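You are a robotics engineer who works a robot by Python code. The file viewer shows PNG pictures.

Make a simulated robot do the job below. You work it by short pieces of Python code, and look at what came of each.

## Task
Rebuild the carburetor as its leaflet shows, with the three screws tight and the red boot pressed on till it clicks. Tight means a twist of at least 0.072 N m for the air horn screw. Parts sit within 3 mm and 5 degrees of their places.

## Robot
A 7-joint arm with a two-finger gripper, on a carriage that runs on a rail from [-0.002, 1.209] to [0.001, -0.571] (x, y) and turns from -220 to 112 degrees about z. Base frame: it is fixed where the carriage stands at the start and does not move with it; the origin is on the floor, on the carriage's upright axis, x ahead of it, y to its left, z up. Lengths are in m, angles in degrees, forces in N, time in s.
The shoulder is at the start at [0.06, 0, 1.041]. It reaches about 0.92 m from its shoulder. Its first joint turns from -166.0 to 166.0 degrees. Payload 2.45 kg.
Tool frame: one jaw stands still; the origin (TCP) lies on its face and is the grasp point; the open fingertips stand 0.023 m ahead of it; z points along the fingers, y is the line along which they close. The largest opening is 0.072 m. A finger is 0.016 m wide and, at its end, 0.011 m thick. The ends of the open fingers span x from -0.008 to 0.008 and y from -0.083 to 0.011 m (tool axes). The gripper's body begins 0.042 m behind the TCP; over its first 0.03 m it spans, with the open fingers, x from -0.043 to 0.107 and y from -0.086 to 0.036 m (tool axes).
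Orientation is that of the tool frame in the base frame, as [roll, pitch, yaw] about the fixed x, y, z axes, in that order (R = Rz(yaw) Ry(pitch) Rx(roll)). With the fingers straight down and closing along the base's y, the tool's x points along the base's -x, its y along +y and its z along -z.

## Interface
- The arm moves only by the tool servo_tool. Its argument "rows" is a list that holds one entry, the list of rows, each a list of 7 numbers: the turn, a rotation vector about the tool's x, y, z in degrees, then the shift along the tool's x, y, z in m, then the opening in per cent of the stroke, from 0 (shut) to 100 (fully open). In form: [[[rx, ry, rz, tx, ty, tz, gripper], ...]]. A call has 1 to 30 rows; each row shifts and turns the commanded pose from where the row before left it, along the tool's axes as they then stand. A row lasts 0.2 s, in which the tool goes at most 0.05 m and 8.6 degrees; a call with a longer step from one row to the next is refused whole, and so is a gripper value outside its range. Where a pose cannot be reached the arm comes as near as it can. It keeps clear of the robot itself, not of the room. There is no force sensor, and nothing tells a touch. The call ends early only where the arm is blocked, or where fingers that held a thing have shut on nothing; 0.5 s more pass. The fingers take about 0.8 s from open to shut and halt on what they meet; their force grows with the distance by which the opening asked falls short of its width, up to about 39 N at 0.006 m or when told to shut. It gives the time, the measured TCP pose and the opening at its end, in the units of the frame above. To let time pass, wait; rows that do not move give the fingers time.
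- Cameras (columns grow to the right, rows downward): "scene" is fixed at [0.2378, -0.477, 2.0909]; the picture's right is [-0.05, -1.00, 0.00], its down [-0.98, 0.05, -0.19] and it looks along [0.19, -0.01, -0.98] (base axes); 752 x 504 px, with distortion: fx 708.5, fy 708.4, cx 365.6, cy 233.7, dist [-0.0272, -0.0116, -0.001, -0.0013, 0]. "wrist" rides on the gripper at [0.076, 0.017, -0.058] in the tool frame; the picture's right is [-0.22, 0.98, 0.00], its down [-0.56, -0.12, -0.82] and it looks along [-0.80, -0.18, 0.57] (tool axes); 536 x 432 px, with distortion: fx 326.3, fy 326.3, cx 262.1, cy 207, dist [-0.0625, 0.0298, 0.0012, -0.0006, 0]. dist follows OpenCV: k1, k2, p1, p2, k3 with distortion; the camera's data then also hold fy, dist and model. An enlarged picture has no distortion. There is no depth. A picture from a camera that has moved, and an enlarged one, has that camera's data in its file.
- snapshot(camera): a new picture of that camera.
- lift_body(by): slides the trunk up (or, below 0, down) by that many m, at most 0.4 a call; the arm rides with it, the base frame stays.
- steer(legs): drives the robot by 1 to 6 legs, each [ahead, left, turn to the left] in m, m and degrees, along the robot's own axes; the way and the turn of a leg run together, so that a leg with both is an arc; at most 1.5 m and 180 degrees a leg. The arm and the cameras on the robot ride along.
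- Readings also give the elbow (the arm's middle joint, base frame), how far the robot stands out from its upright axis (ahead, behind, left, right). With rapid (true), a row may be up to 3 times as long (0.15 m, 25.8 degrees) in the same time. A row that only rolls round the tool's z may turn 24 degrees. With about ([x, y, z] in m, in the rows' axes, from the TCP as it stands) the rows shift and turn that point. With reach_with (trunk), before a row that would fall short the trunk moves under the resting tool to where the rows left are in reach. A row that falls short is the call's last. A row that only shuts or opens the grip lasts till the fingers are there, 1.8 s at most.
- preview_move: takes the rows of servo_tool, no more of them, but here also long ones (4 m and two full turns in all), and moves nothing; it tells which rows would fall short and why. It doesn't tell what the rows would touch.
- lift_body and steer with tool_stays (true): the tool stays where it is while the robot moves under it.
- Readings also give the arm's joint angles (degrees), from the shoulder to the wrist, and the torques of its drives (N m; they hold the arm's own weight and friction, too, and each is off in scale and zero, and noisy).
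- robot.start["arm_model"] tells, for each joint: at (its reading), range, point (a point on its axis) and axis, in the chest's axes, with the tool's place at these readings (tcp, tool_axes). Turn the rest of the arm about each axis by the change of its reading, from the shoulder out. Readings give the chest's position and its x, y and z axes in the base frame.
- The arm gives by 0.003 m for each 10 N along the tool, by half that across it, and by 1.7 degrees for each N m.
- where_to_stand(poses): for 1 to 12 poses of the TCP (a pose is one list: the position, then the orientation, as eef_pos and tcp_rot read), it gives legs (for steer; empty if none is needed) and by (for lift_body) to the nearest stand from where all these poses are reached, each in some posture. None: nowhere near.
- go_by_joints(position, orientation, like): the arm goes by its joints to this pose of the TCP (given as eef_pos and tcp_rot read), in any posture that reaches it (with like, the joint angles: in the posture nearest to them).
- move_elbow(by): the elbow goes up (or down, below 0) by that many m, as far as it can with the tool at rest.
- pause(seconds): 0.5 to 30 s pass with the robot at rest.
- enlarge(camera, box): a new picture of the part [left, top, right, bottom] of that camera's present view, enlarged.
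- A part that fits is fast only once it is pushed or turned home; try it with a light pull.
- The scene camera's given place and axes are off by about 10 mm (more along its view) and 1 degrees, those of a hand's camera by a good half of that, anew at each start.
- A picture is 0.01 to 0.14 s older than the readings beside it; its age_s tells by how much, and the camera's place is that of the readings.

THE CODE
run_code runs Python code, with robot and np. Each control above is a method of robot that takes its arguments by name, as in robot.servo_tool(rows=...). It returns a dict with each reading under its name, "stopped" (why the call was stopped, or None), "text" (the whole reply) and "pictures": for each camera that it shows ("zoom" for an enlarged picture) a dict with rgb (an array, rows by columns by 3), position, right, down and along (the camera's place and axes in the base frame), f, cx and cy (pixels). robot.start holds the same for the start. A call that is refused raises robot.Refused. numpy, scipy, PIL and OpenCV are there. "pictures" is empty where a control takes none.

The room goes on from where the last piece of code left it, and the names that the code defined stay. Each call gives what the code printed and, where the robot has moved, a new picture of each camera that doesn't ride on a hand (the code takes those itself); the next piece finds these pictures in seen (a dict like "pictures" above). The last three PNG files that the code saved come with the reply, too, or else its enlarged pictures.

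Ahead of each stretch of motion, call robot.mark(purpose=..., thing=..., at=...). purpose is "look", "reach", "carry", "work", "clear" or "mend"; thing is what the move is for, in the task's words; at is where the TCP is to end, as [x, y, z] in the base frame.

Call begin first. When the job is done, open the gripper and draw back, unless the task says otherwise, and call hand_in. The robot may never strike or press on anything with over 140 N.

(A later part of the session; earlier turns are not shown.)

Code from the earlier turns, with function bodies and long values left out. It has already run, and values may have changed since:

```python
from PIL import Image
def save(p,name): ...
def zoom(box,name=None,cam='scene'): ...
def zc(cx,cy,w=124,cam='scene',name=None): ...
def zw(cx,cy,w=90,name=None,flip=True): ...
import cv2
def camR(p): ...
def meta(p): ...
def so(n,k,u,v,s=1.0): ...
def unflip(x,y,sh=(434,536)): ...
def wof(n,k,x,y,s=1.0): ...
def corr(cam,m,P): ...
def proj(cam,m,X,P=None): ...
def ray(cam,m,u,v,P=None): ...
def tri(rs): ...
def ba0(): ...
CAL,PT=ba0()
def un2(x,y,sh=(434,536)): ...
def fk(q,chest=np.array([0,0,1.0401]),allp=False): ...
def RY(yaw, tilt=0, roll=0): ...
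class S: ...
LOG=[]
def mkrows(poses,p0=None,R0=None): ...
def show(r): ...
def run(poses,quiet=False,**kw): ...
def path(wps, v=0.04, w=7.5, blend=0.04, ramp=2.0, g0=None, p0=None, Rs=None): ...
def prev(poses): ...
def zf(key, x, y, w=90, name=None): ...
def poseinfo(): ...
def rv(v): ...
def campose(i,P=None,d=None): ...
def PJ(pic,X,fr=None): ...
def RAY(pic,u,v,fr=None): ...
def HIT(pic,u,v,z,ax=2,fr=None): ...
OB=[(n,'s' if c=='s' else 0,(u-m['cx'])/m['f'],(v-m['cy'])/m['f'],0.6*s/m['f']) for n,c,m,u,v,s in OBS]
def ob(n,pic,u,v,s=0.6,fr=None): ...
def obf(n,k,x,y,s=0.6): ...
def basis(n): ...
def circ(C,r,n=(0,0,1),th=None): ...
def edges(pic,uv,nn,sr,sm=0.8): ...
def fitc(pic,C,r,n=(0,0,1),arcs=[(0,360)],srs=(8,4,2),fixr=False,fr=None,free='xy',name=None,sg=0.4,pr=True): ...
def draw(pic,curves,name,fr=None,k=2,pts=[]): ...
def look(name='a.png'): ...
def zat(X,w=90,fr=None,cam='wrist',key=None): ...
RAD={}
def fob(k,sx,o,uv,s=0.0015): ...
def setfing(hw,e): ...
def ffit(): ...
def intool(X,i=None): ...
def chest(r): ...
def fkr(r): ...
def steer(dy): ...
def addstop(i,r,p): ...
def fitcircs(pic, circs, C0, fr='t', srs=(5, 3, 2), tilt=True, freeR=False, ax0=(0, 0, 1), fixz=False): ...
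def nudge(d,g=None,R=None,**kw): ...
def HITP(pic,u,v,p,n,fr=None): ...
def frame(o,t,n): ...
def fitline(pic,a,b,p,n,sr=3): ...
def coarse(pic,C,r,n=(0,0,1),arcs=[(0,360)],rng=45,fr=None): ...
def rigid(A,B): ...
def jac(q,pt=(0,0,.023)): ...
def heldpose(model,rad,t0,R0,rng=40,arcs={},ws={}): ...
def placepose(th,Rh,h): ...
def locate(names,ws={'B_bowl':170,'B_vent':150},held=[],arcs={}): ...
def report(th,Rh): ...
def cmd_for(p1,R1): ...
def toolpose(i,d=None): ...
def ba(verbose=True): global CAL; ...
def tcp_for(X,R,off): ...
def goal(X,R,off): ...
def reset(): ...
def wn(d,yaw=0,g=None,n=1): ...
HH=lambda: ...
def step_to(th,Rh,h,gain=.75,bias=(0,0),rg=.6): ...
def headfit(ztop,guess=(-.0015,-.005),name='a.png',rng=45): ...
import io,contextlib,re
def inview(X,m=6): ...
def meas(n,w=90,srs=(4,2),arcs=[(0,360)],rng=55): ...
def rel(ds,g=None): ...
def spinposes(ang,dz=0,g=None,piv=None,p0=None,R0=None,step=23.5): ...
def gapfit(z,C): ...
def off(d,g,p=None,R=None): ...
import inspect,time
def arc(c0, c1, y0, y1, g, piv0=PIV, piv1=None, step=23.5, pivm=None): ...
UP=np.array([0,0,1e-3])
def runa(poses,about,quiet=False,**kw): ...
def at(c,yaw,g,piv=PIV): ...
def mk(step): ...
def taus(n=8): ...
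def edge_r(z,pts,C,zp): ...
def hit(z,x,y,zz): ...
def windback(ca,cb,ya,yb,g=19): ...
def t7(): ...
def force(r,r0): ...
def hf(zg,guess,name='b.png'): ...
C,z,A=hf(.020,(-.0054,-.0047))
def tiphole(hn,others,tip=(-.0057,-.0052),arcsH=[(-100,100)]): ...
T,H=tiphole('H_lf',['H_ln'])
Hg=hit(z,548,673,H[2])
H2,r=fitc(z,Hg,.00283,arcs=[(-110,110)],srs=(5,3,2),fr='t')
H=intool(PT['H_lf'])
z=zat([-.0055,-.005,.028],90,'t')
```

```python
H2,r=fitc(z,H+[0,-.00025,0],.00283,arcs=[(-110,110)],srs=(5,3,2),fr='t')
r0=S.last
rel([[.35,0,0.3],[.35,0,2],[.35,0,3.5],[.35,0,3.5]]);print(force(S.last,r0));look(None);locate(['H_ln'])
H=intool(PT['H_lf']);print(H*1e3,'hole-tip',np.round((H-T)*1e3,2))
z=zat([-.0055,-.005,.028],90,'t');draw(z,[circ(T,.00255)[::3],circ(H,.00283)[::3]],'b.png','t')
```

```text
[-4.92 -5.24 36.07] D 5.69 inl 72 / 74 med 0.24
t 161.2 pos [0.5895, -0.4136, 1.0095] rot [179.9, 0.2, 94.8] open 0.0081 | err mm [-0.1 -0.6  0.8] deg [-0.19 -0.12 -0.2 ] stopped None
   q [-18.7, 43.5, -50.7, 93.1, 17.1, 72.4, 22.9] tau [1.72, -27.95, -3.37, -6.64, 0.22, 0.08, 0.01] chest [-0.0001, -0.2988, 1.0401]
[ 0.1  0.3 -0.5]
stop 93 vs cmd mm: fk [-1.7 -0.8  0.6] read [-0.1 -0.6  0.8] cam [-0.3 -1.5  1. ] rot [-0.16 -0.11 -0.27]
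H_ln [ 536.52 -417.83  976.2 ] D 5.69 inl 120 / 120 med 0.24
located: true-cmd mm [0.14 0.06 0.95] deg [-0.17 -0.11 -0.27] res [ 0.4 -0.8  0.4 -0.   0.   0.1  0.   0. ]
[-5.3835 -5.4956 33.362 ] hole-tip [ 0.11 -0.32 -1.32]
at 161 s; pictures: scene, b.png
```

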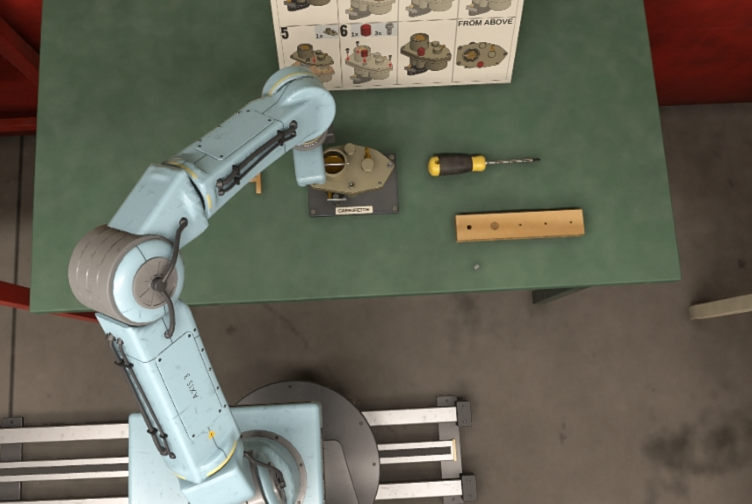

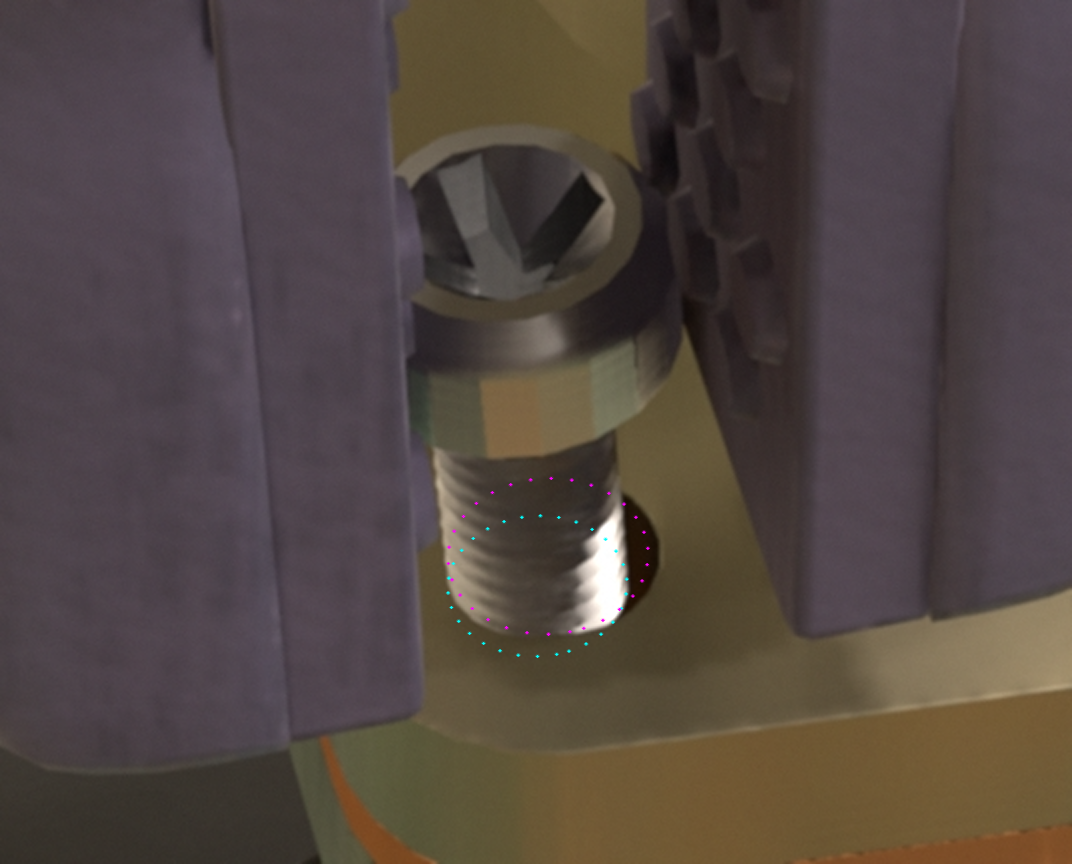

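```python
rel([[0,-.6,1],[0,-.6,3.5],[0,-.6,6.2],[0,-.6,6.2]]);print(force(S.last,r0));look(None);locate(['H_ln'])
H=intool(PT['H_lf']);print(H*1e3)
C,z,A=hf(.0202,(-.0055,-.0047));gapfit(z,C)
```

```text
t 162.1 pos [0.5885, -0.4152, 1.0043] rot [179.9, 0.1, 94.8] open 0.0081 | err mm [-0.5 -2.2  1.8] deg [-0.09 -0.11 -0.2 ] stopped None
   q [-18.5, 43.9, -50.4, 93.6, 17.9, 71.4, 22.7] tau [2.32, -28.59, -3.77, -6.91, 0.24, -0.07, -0.06] chest [-0.0002, -0.2987, 1.0402]
[ 0.6 -0.4  0.5]
stop 94 vs cmd mm: fk [-1.6 -1.4  0.7] read [-0.5 -2.2  1.8] cam [-0.8 -1.8  1.8] rot [-0.11 -0.16 -0.22]
H_ln [ 536.58 -418.13  976.2 ] D 5.72 inl 120 / 120 med 0.23
located: true-cmd mm [-0.08 -0.3   1.15] deg [-0.11 -0.16 -0.22] res [ 0.3 -0.5  0.3 -0.   0.   0.   0.   0. ]
[-5.0759 -4.6614 27.3453]
 [-5.43 -4.77 20.2 ] D 5.66 inl 78 / 120 med 0.27
by size [-4.21 -4.49 19.03]
head under 24.41 plate 27.11 gap 2.7 20
at 162 s; pictures: scene, b.png
```

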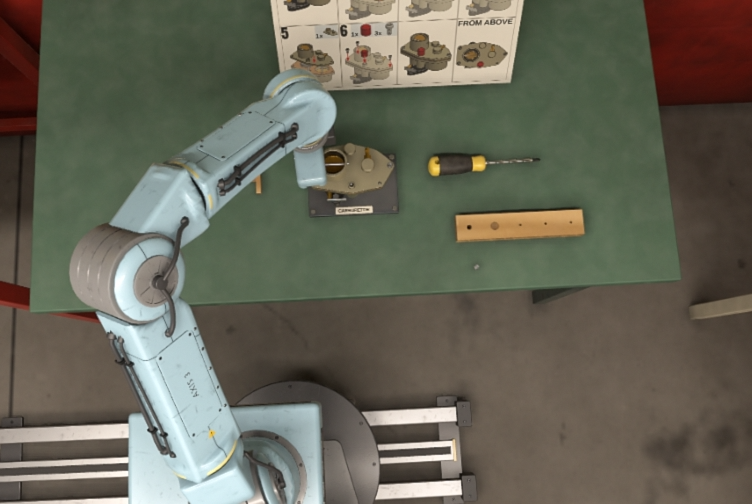

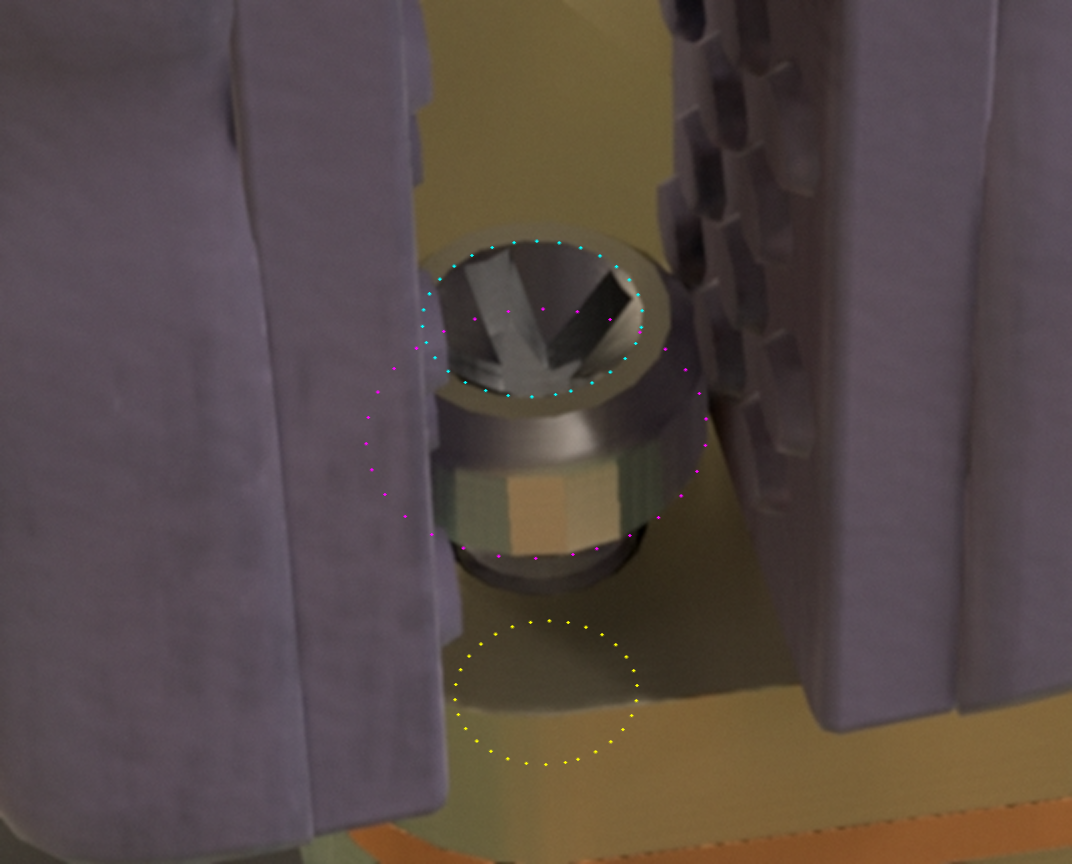

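```python
PV2=np.array([-.0039,-.0040,.02])
cf=S.p+S.R@PV2;print(cf)
robot.mark(purpose='work',thing='second screw',at=[float(v) for v in at(cf,8,0,PV2)[0]])
run([at(cf-.7*UP,88,0,PV2)]+arc(cf-.7*UP,cf-1.0*UP,88,6,0,PV2,step=19.5))
look('a.png')
C,z,A=hf(.0202,(-.0055,-.0047));gapfit(z,C)
```

```text
[ 0.5853 -0.4173  0.9825]
t 164.1 pos [0.5886, -0.4214, 1.0035] rot [179.9, 0.1, 5.7] open 0.0078 | err mm [-1.  -0.5  2. ] deg [-0.11  0.09 -0.3 ] stopped None
   q [-26.6, 57.8, -74.1, 92.9, 30.9, 89.3, 91.1] tau [0.99, -27.45, -5.16, -4.05, 0.46, 0.34, 0.02] chest [-0.0001, -0.2989, 1.0405]
stop 95 vs cmd mm: fk [-1.4 -1.2  1. ] read [-1.  -0.5  2. ] cam [-1.3 -1.4  2.3] rot [-0.13  0.09 -0.28]
 [-5.43 -4.71 20.2 ] D 5.66 inl 94 / 120 med 0.28
by size [-5.96 -4.81 20.72]
head under 24.36 plate 27.11 gap 2.76 20
at 164 s; pictures: scene, a.png, b.png
```

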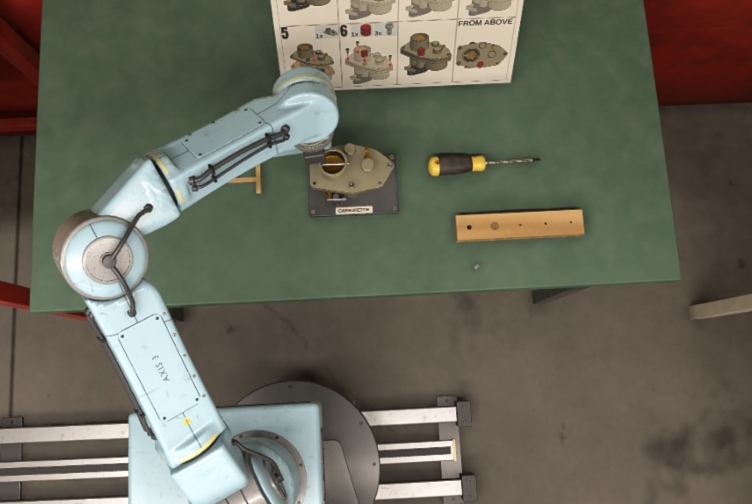

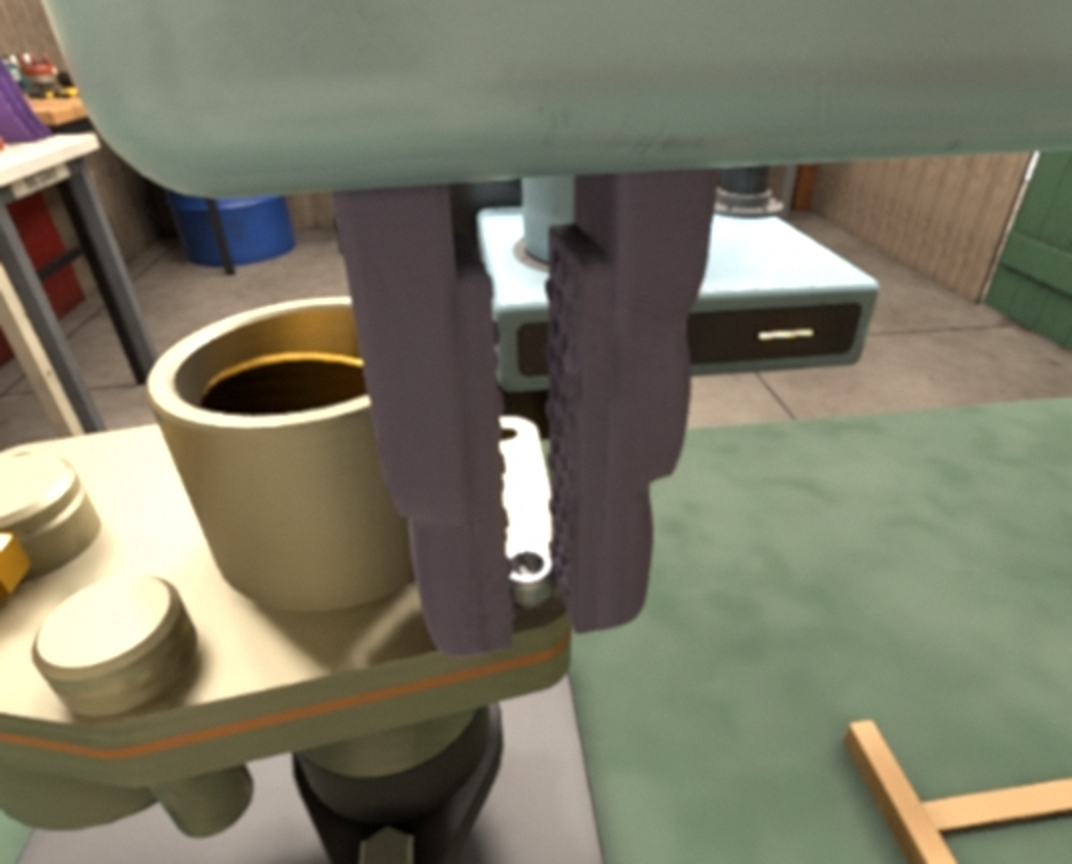

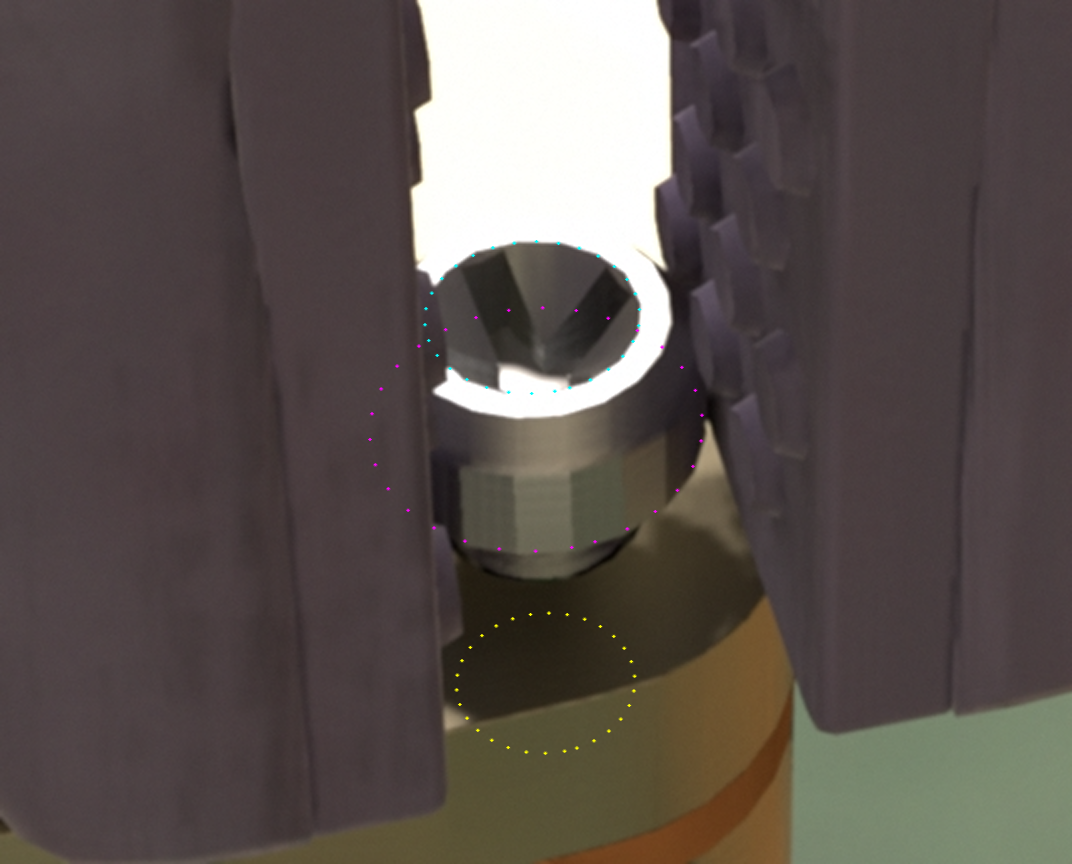

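```python
r0=S.last;p0=S.p.copy();C0=C.copy()
for d in [3,5,7,9,11.5]:
    run([(p0-d*UP,S.R,0)]*2,quiet=True);F=force(S.last,r0);look(None)
    z=zat(C0+[0,0,.004],90,'t');Cc=coarse(z,C0,.00283,rng=60,fr='t');Cc,_=fitc(z,Cc,.00283,srs=(3,2),fr='t',fixr=True,pr=False)
    print(d,'F',F,'head shift',np.round((Cc-C0)*1e3,2),S.last['eef_pos'],S.last['joint torques'])
    if np.linalg.norm(Cc-C0)>.0005: break
draw(z,[circ(C0,.00283)[::3]],'b.png','t')
```

```text
stop 96 vs cmd mm: fk [-0.9 -1.   5.5] read [-1.  -0.5  4.9] cam [-1.2 -1.4  5.3] rot [-0.04  0.06 -0.34]
3 F [-0.9 -1.7 -6.6] head shift [-0.02 -0.    0.  ] [0.5886, -0.4214, 1.0034] [2.15, -24.73, -3.67, -2.49, 0.13, 0.06, -0.03]
stop 97 vs cmd mm: fk [-0.4 -0.2  7.6] read [-1.1 -0.5  6.9] cam [-1.6 -1.7  6.9] rot [-0.05 -0.11 -0.37]
5 F [ -0.3  -1.6 -12.1] head shift [-0.04 -0.02  0.  ] [0.5885, -0.4214, 1.0034] [1.51, -21.75, -2.89, -1.33, 0.31, 0.13, -0.01]
stop 98 vs cmd mm: fk [-0.5 -0.2  9.7] read [-1.1 -0.5  8.8] cam [-1.5 -1.7  8.8] rot [-0.1  -0.11 -0.36]
7 F [ -1.2  -1.2 -16.2] head shift [-0.1  -0.03  0.  ] [0.5885, -0.4214, 1.0033] [1.75, -19.97, -1.53, -0.52, 0.2, 0.31, 0.03]
stop 99 vs cmd mm: fk [-0.6 -0.3 10.6] read [-1.1 -1.4  9.9] cam [-2.2 -1.  10.2] rot [-0.07 -0.15 -0.35]
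9 F [ -0.5  -1.6 -19.4] head shift [-0.71 -0.25  0.  ] [0.5885, -0.4223, 1.0024] [1.59, -18.23, -1.15, -0.09, 0.3, 0.27, 0.0]
at 166 s; pictures: scene, b.png
```

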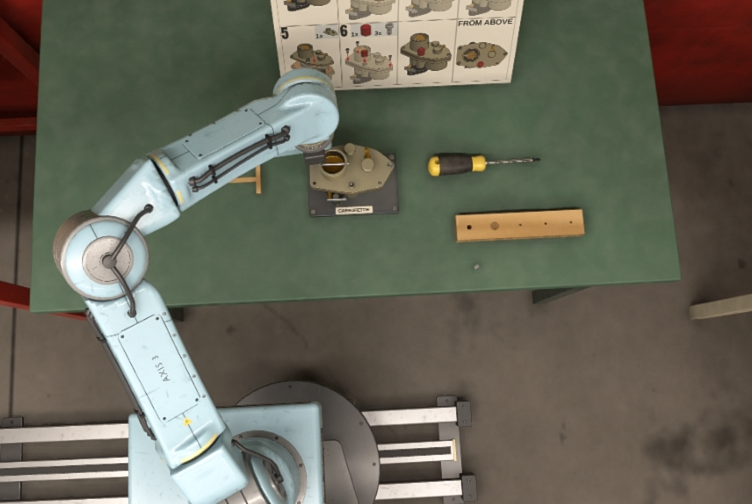

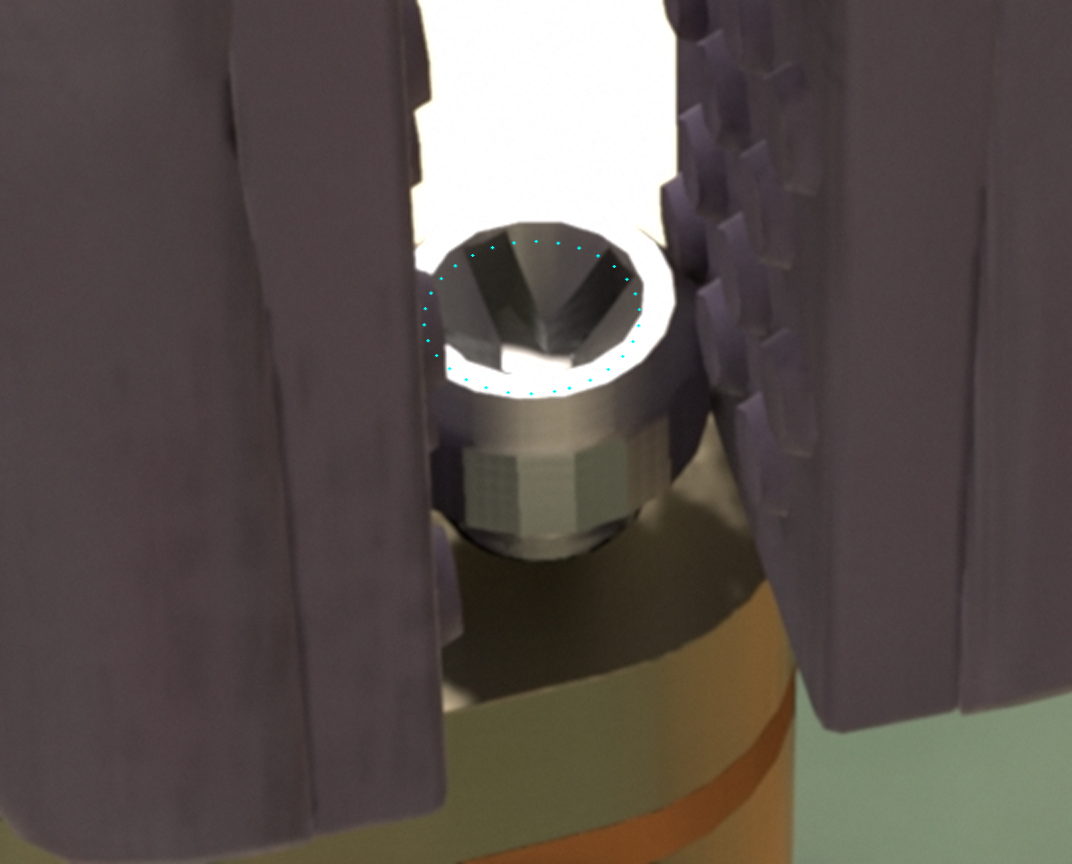

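```python
def hp(c,yaw,hx,hy,g,dz=0):
    # pose that puts the screw axis at (hx,hy) mm of my tool frame
    return at(c+dz*UP,yaw,g,np.array([hx+1.5,hy+.7,20])*1e-3)
cf2=cf-.3*UP
ps=[(p0-4*UP,S.R,0),(p0+.5*UP,S.R,0),(p0+.5*UP,S.R,0),(p0+.5*UP,S.R,17.5),hp(cf2,14,-5.4,-6.3,17.5)]+arc(cf2,cf2,14,53,17.5,np.array([-3.9,-5.6,20])*1e-3,step=15.5)+[hp(cf2,53,-6.5,-6.3,17.5)]*2
run(ps);look('a.png');locate(['H_ln'])
H=intool(PT['H_lf']);print(H*1e3)
C,z=headfit(H[2]-.0071,H[:2],'b.png');gapfit(z,C)
```

```text
t 168.5 pos [0.5929, -0.4168, 1.0042] rot [-180.0, -0.2, 53.3] open 0.0129 | err mm [ 0.1 -0.1  2. ] deg [ 0.16 -0.12  0.3 ] stopped None
   q [-22.7, 49.7, -61.2, 92.5, 24.5, 78.9, 55.1] tau [1.79, -28.42, -4.82, -6.04, 0.21, 0.18, 0.02] chest [0.0009, -0.2979, 1.042]
stop 100 vs cmd mm: fk [-0.5 -0.   2.7] read [ 0.1 -0.1  2. ] cam [-1.  -1.1  2.2] rot [ 0.13 -0.09  0.25]
Traceback (most recent call last):
  File "code130", line 6, in <module>
    run(ps);look('a.png');locate(['H_ln'])
                          ~~~~~~^^^^^^^^^^
  File "code65", line 13, in locate
    s=least_squares(f,np.zeros(6),x_scale=1e-3);STOP[i]['d']=s.x;p,R=toolpose(i)
  File "code65", line 11, in f
    c,R=campose(i,None,d);y=(X-c)@R;p,Rt=toolpose(i,d)
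                             ~^~
ValueError: operands could not be broadcast together with shapes (0,) (3,)
at 169 s; pictures: scene, a.png
```

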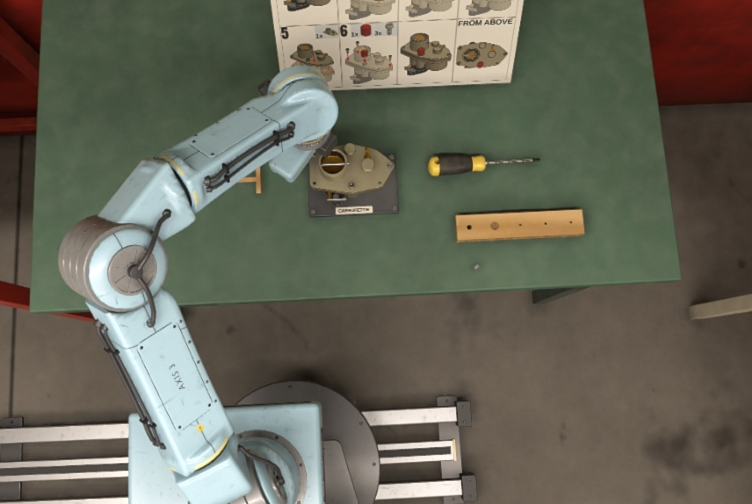

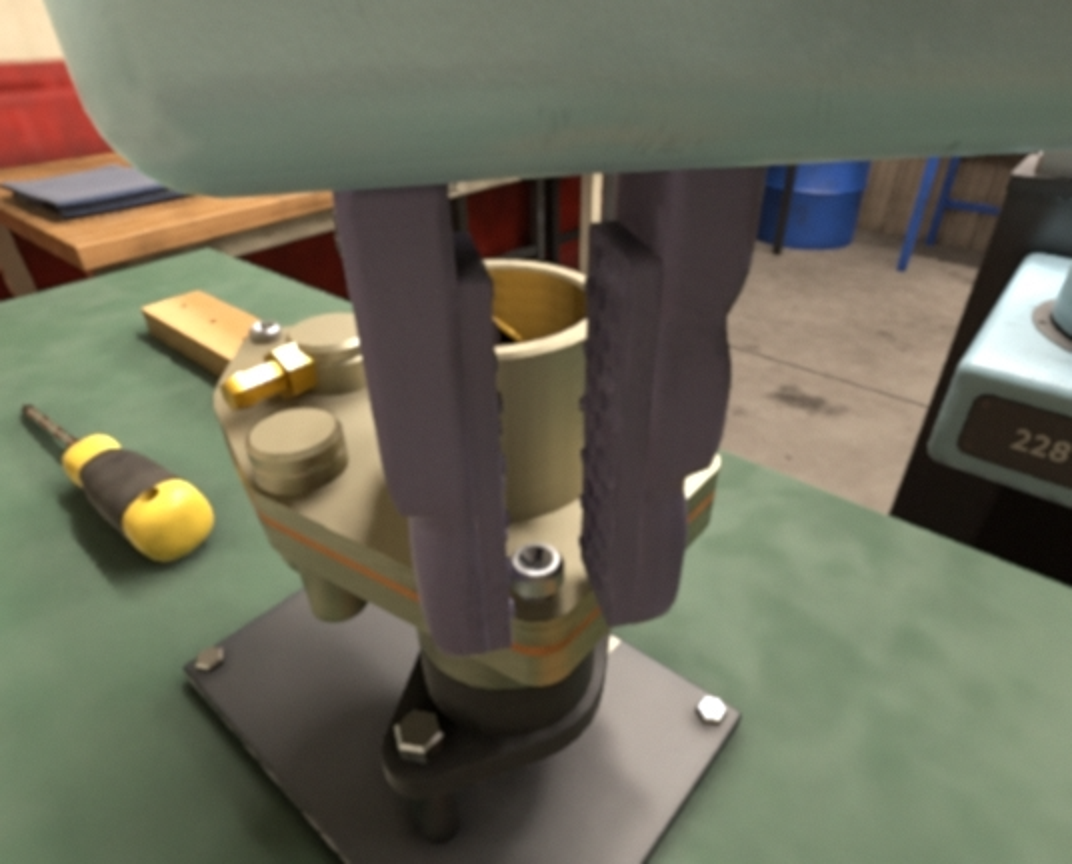

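```python
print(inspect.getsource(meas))
reset();locate(['jcap'])
H=intool(PT['H_lf']);print(H*1e3)
def state(zp,guess,name='b.png',edge=(-25,25),g0=.003):
    C,z=headfit(zp-g0-.0041,guess,None,rng=70)
    for it in range(2):
        best=None
        for g in np.arange(-.0006,.0042,.0003):
            b=io.StringIO()
            try:
                with contextlib.redirect_stdout(b): E,_=fitc(z,C+[0,0,.0041+g],.00705,arcs=[edge],fr='t',fixr=True,free='z',srs=(3,2))
            except Exception: continue
            k=int(re.search(r'inl (\d+)',b.getvalue()).group(1));gp=E[2]-C[2]-.0041
            if abs(gp-g0)<.0009 and (best is None or k>best[0]): best=(k,gp,E)
        if best is None: print('no edge');break
        c,_=campose('t');C=c+(C-c)*(zp-best[1]-.0041-c[2])/(C[2]-c[2])
    print('head',np.round(C*1e3,2),'gap',None if best is None else (round(best[1]*1e3,2),best[0]))
    draw(z,[circ(C,.00283)[::3],circ([C[0],C[1],zp],.00705)[::3]],name,'t');return C,z
C,z=state(H[2],H[:2])
```

```text
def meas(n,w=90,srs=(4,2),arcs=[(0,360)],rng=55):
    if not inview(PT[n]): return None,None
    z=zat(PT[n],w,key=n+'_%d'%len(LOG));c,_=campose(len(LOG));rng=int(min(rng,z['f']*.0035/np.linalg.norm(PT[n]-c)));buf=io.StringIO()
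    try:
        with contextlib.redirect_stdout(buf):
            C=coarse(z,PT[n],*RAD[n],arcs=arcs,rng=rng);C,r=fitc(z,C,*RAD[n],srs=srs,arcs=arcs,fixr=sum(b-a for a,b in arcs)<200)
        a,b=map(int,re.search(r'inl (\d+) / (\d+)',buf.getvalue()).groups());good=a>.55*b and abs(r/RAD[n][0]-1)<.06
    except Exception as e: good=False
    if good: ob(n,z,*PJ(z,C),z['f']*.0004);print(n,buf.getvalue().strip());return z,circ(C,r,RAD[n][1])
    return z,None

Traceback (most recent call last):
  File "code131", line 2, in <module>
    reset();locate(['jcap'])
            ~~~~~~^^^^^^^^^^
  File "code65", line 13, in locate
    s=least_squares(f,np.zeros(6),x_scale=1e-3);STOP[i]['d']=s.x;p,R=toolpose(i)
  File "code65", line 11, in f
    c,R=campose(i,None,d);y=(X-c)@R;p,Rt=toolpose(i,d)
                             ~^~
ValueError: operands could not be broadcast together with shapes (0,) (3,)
at 169 s; pictures: 701_zoom.png
```

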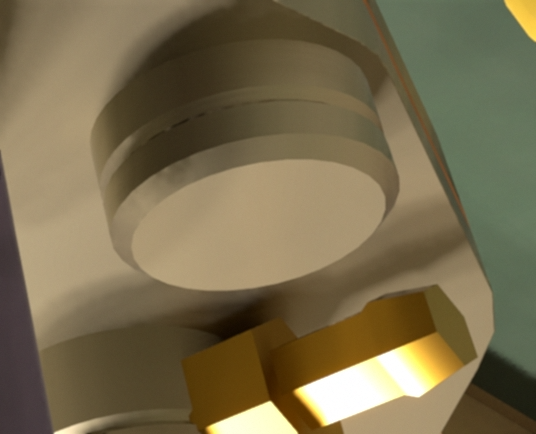

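```python
PT['S1']=PT['H_tip']+[0,0,.00385];RAD['S1']=(.00284,(0,0,1))
PT['E_lf']=PT['H_lf'].copy();RAD['E_lf']=(.00705,(0,0,1));PT['E_ln']=PT['H_ln'].copy();RAD['E_ln']=(.00705,(0,0,1))
z1=zat(PT['S1'],90);draw(z1,[circ(PT['S1'],.00284)[::3]],'a.png')
z2=zat(PT['E_lf'],90);draw(z2,[circ(PT['E_lf'],.00705)[::3],circ(PT['E_lf']+[0,0,.0071],.00284)[::3]],'b.png')
z3=zat(PT['jcap'],90);draw(z3,[circ(PT['jcap'],*RAD['jcap'])[::3]],'c.png')
print(intool(PT['H_lf'])*1e3)
```

```text
[-7.7308 -5.6494 27.883 ]
at 169 s; pictures: a.png, b.png, c.png
```

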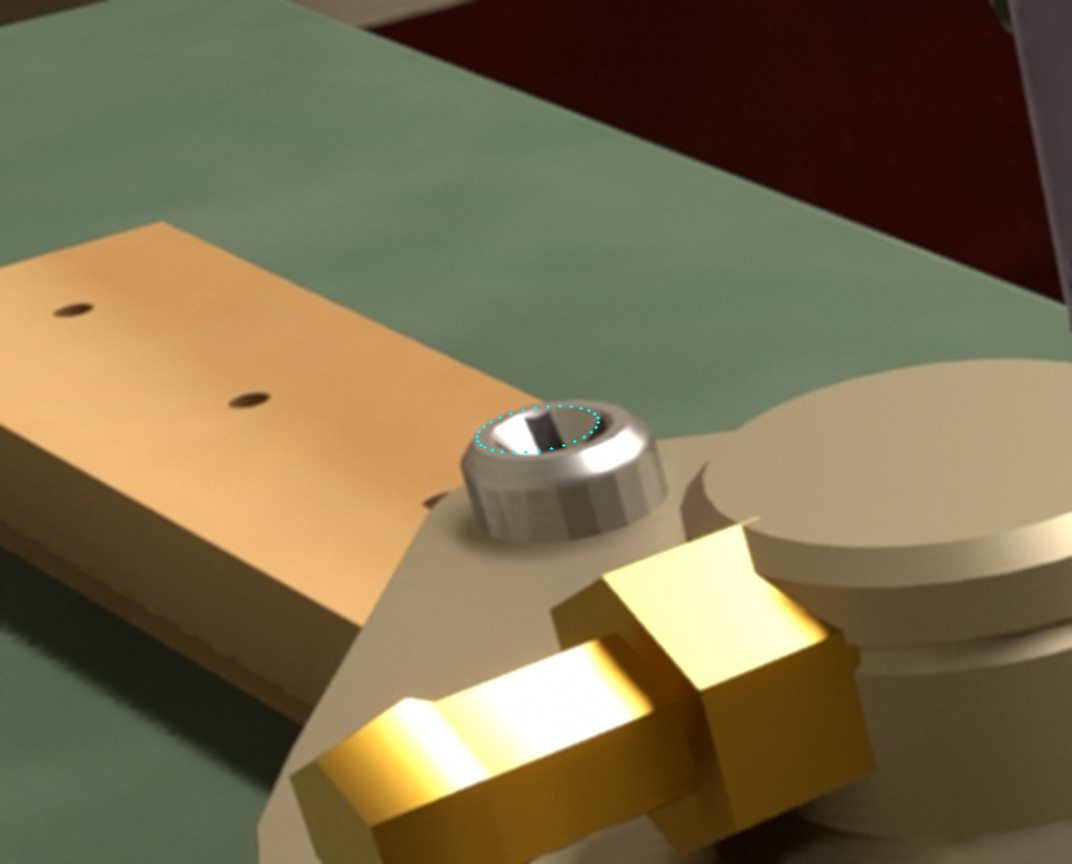

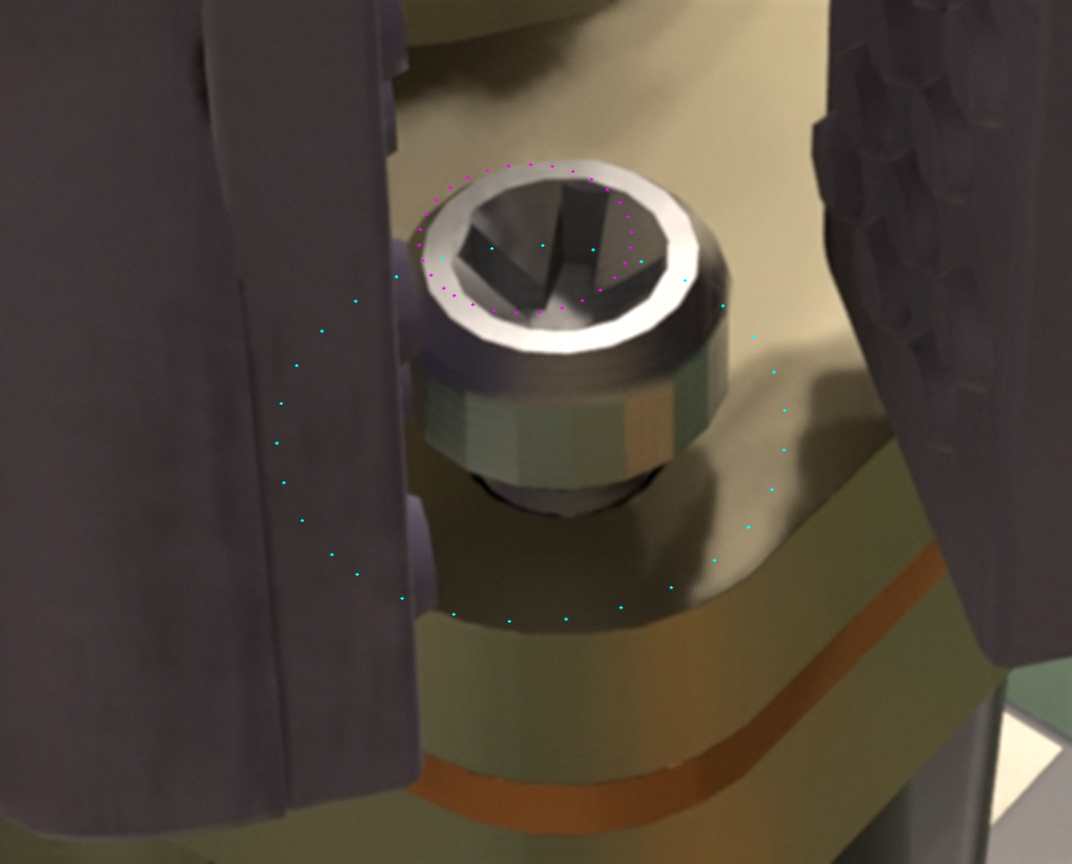

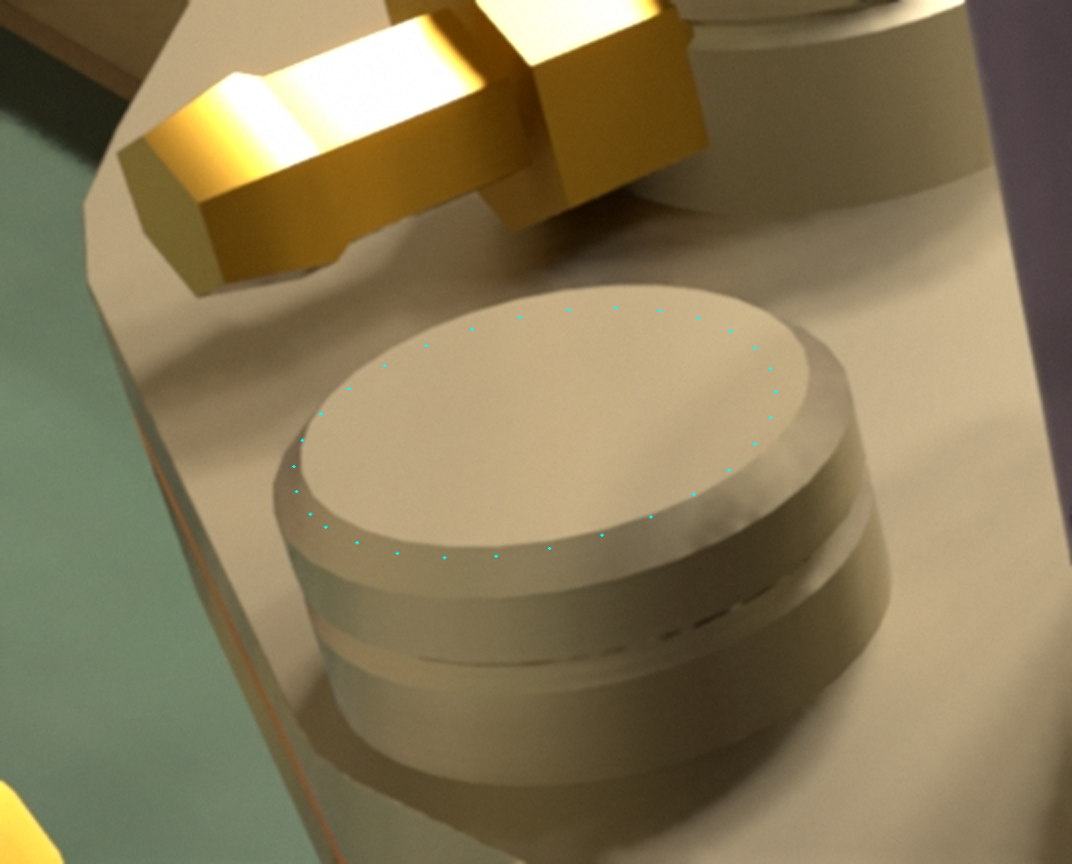

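```python
def state(hn,far,g0,name='b.png',edge=(-20,40)):
    reset();H=intool(PT[hn]);zp=H[2]
    with contextlib.redirect_stdout(io.StringIO()): C,z=headfit(zp-g0-.0041,H[:2],None,rng=70)
    best=None
    for g in np.arange(g0-.0009,g0+.001,.00015):
        b=io.StringIO()
        try:
            with contextlib.redirect_stdout(b): E,_=fitc(z,C+[0,0,.0041+g],.00705,arcs=[edge],fr='t',fixr=True,free='z',srs=(3,2))
        except Exception: continue
        k=int(re.search(r'inl (\d+)',b.getvalue()).group(1));gp=E[2]-C[2]-.0041
        if abs(gp-g0)<.0011 and (best is None or k>best[0]): best=(k,gp,E)
    k,gp,E=best;ob(hn,z,*PJ(z,E,'t'),z['f']*.0005)
    with contextlib.redirect_stdout(io.StringIO()): locate(far)
    H=intool(PT[hn]);print('hole in tool',np.round(H*1e3,2),'gap',round(gp*1e3,2),'inl',k,'used',[o[0] for o in OB if o[1]==len(LOG)])
    if name: draw(z,[circ(C,.00283)[::3],circ(E,.00705)[::3]],name,'t')
    return H,gp,C,z
H,gp,C,z=state('H_lf',['S1'],.003)
def topview(z,C,n=240):
    u=np.linspace(-.0036,.0036,n);Y,X=np.meshgrid(-u,u);P=np.c_[X.ravel(),Y.ravel(),np.zeros(n*n)]+C
    uv=PJ(z,P,'t').astype(np.float32);im=cv2.remap(z['rgb'],uv[:,0].reshape(n,n),uv[:,1].reshape(n,n),cv2.INTER_CUBIC)
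    im=(255*(im/255.)**.6).astype(np.uint8)
    for a in range(-90,91,10):
        d=np.array([np.sin(np.radians(a)),-np.cos(np.radians(a))]);cv2.line(im,tuple(int(v) for v in n/2+d*n*.40),tuple(int(v) for v in n/2+d*n*(.48 if a%30==0 else .44)),(255,0,0),1)
    return im
TV=[topview(z,C,400)];Image.fromarray(np.hstack(TV)).save('c.png')
```

```text
hole in tool [-6.84 -6.43 27.65] gap 2.82 inl 19 used ['H_lf', 'S1']
at 169 s; pictures: b.png, c.png
```

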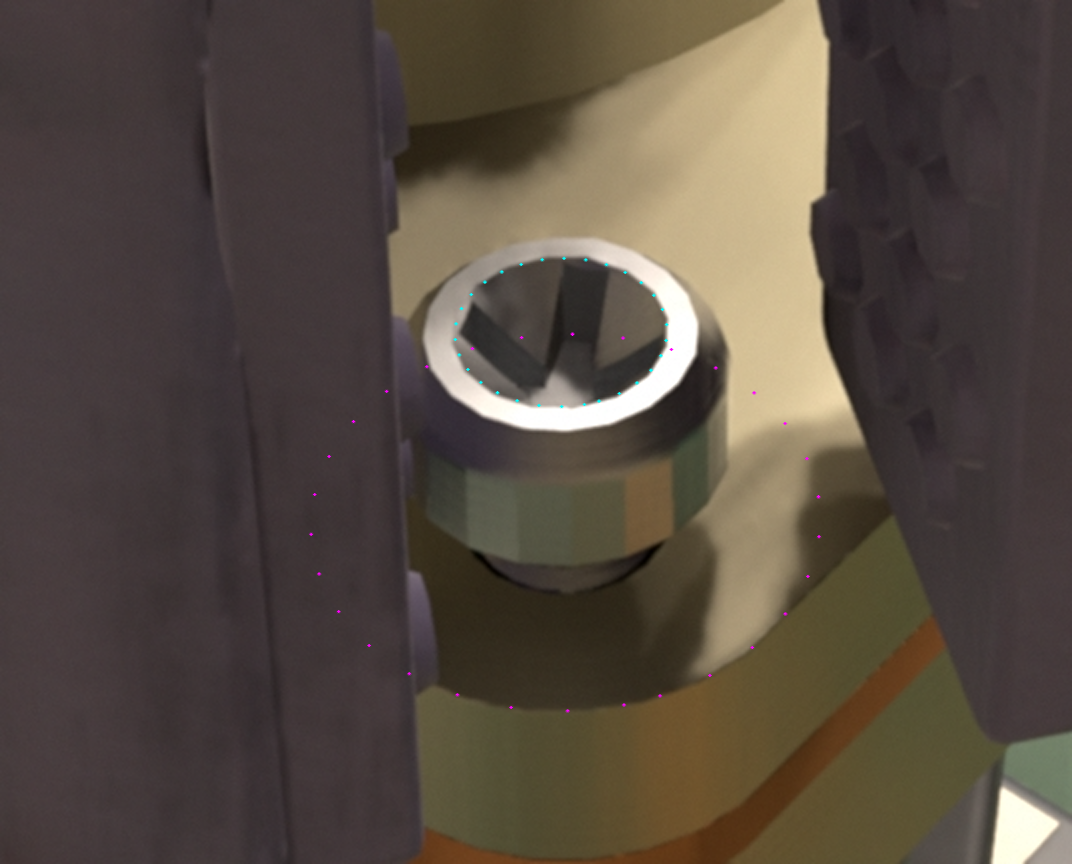

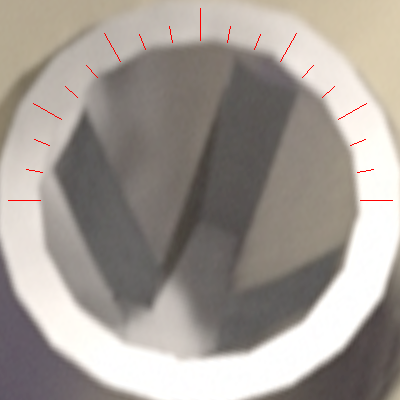

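```python
cf3=cf2-1.5*UP+RY(53)@np.array([-.3,-.1,0])*1e-3
def rollF(c,yw,x0=-6.8,x1=3.8,y=-2.6,g=17.5,n=3): return [hp(c,yw,x0,y,g)]+[hp(c,yw,x,y,g) for x in np.linspace(x0,x1,n+1)[1:]]
def rollM(c,yw,x0=3.8,x1=-6.8,y=-12.4,g=17.5,n=3): return [hp(c,yw,x0,y,g)]+[hp(c,yw,x,y,g) for x in np.linspace(x0,x1,n+1)[1:]]
r0=S.last
ps=rollF(cf3,53);run(ps+ps[-1:]);print(S.R.T@force(S.last,r0));look(None)
H,gp,C,z=state('H_lf',['S1'],.0026,'a.png');TV.append(topview(z,C,400))
ps=[hp(cf3,53,3.8,-8,17.5)]+rollM(cf3,53);run(ps+ps[-1:]);print(S.R.T@force(S.last,r0));look(None)
H,gp,C,z=state('H_lf',['S1'],.0024,'b.png');TV.append(topview(z,C,400))
Image.fromarray(np.hstack(TV[-3:])).save('c.png')
```

```text
t 169.7 pos [0.5854, -0.4239, 1.0018] rot [179.7, -0.3, 53.2] open 0.0129 | err mm [ 2.  -1.1  1.1] deg [ 0.06 -0.42  0.2 ] stopped None
   q [-22.6, 49.1, -61.4, 94.3, 25.3, 77.2, 54.3] tau [1.22, -28.48, -4.51, -2.14, -0.76, 0.95, 0.0] chest [0.0006, -0.2987, 1.0416]
[-3.4811 -9.2721 -0.2   ]
stop 101 vs cmd mm: fk [ 1.1 -1.2  2. ] read [ 2.  -1.1  1.1] cam [ 1.  -2.4  2. ] rot [-0.05 -0.47  0.09]
hole in tool [ 2.83 -5.07 25.72] gap 2.56 inl 18 used ['H_lf', 'S1']
t 171.3 pos [0.5955, -0.4203, 1.0017] rot [-179.7, 0.1, 53.1] open 0.014 | err mm [-2.1 -0.   1. ] deg [0.1 0.3 0.1] stopped None
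   q [-21.7, 50.3, -60.7, 91.4, 24.1, 79.5, 55.2] tau [2.15, -28.92, -4.9, -8.13, 0.75, -0.32, 0.04] chest [0.0003, -0.2983, 1.0413]
[ 1.9917  5.1355 -0.4   ]
stop 102 vs cmd mm: fk [-2.8 -1.2  1.2] read [-2.1 -0.   1. ] cam [-2.6 -1.7  0.6] rot [0.12 0.31 0.03]
hole in tool [ -4.94 -10.53  24.96] gap 2.64 inl 20 used ['H_lf', 'S1']
at 171 s; pictures: scene, a.png, b.png, c.png
```

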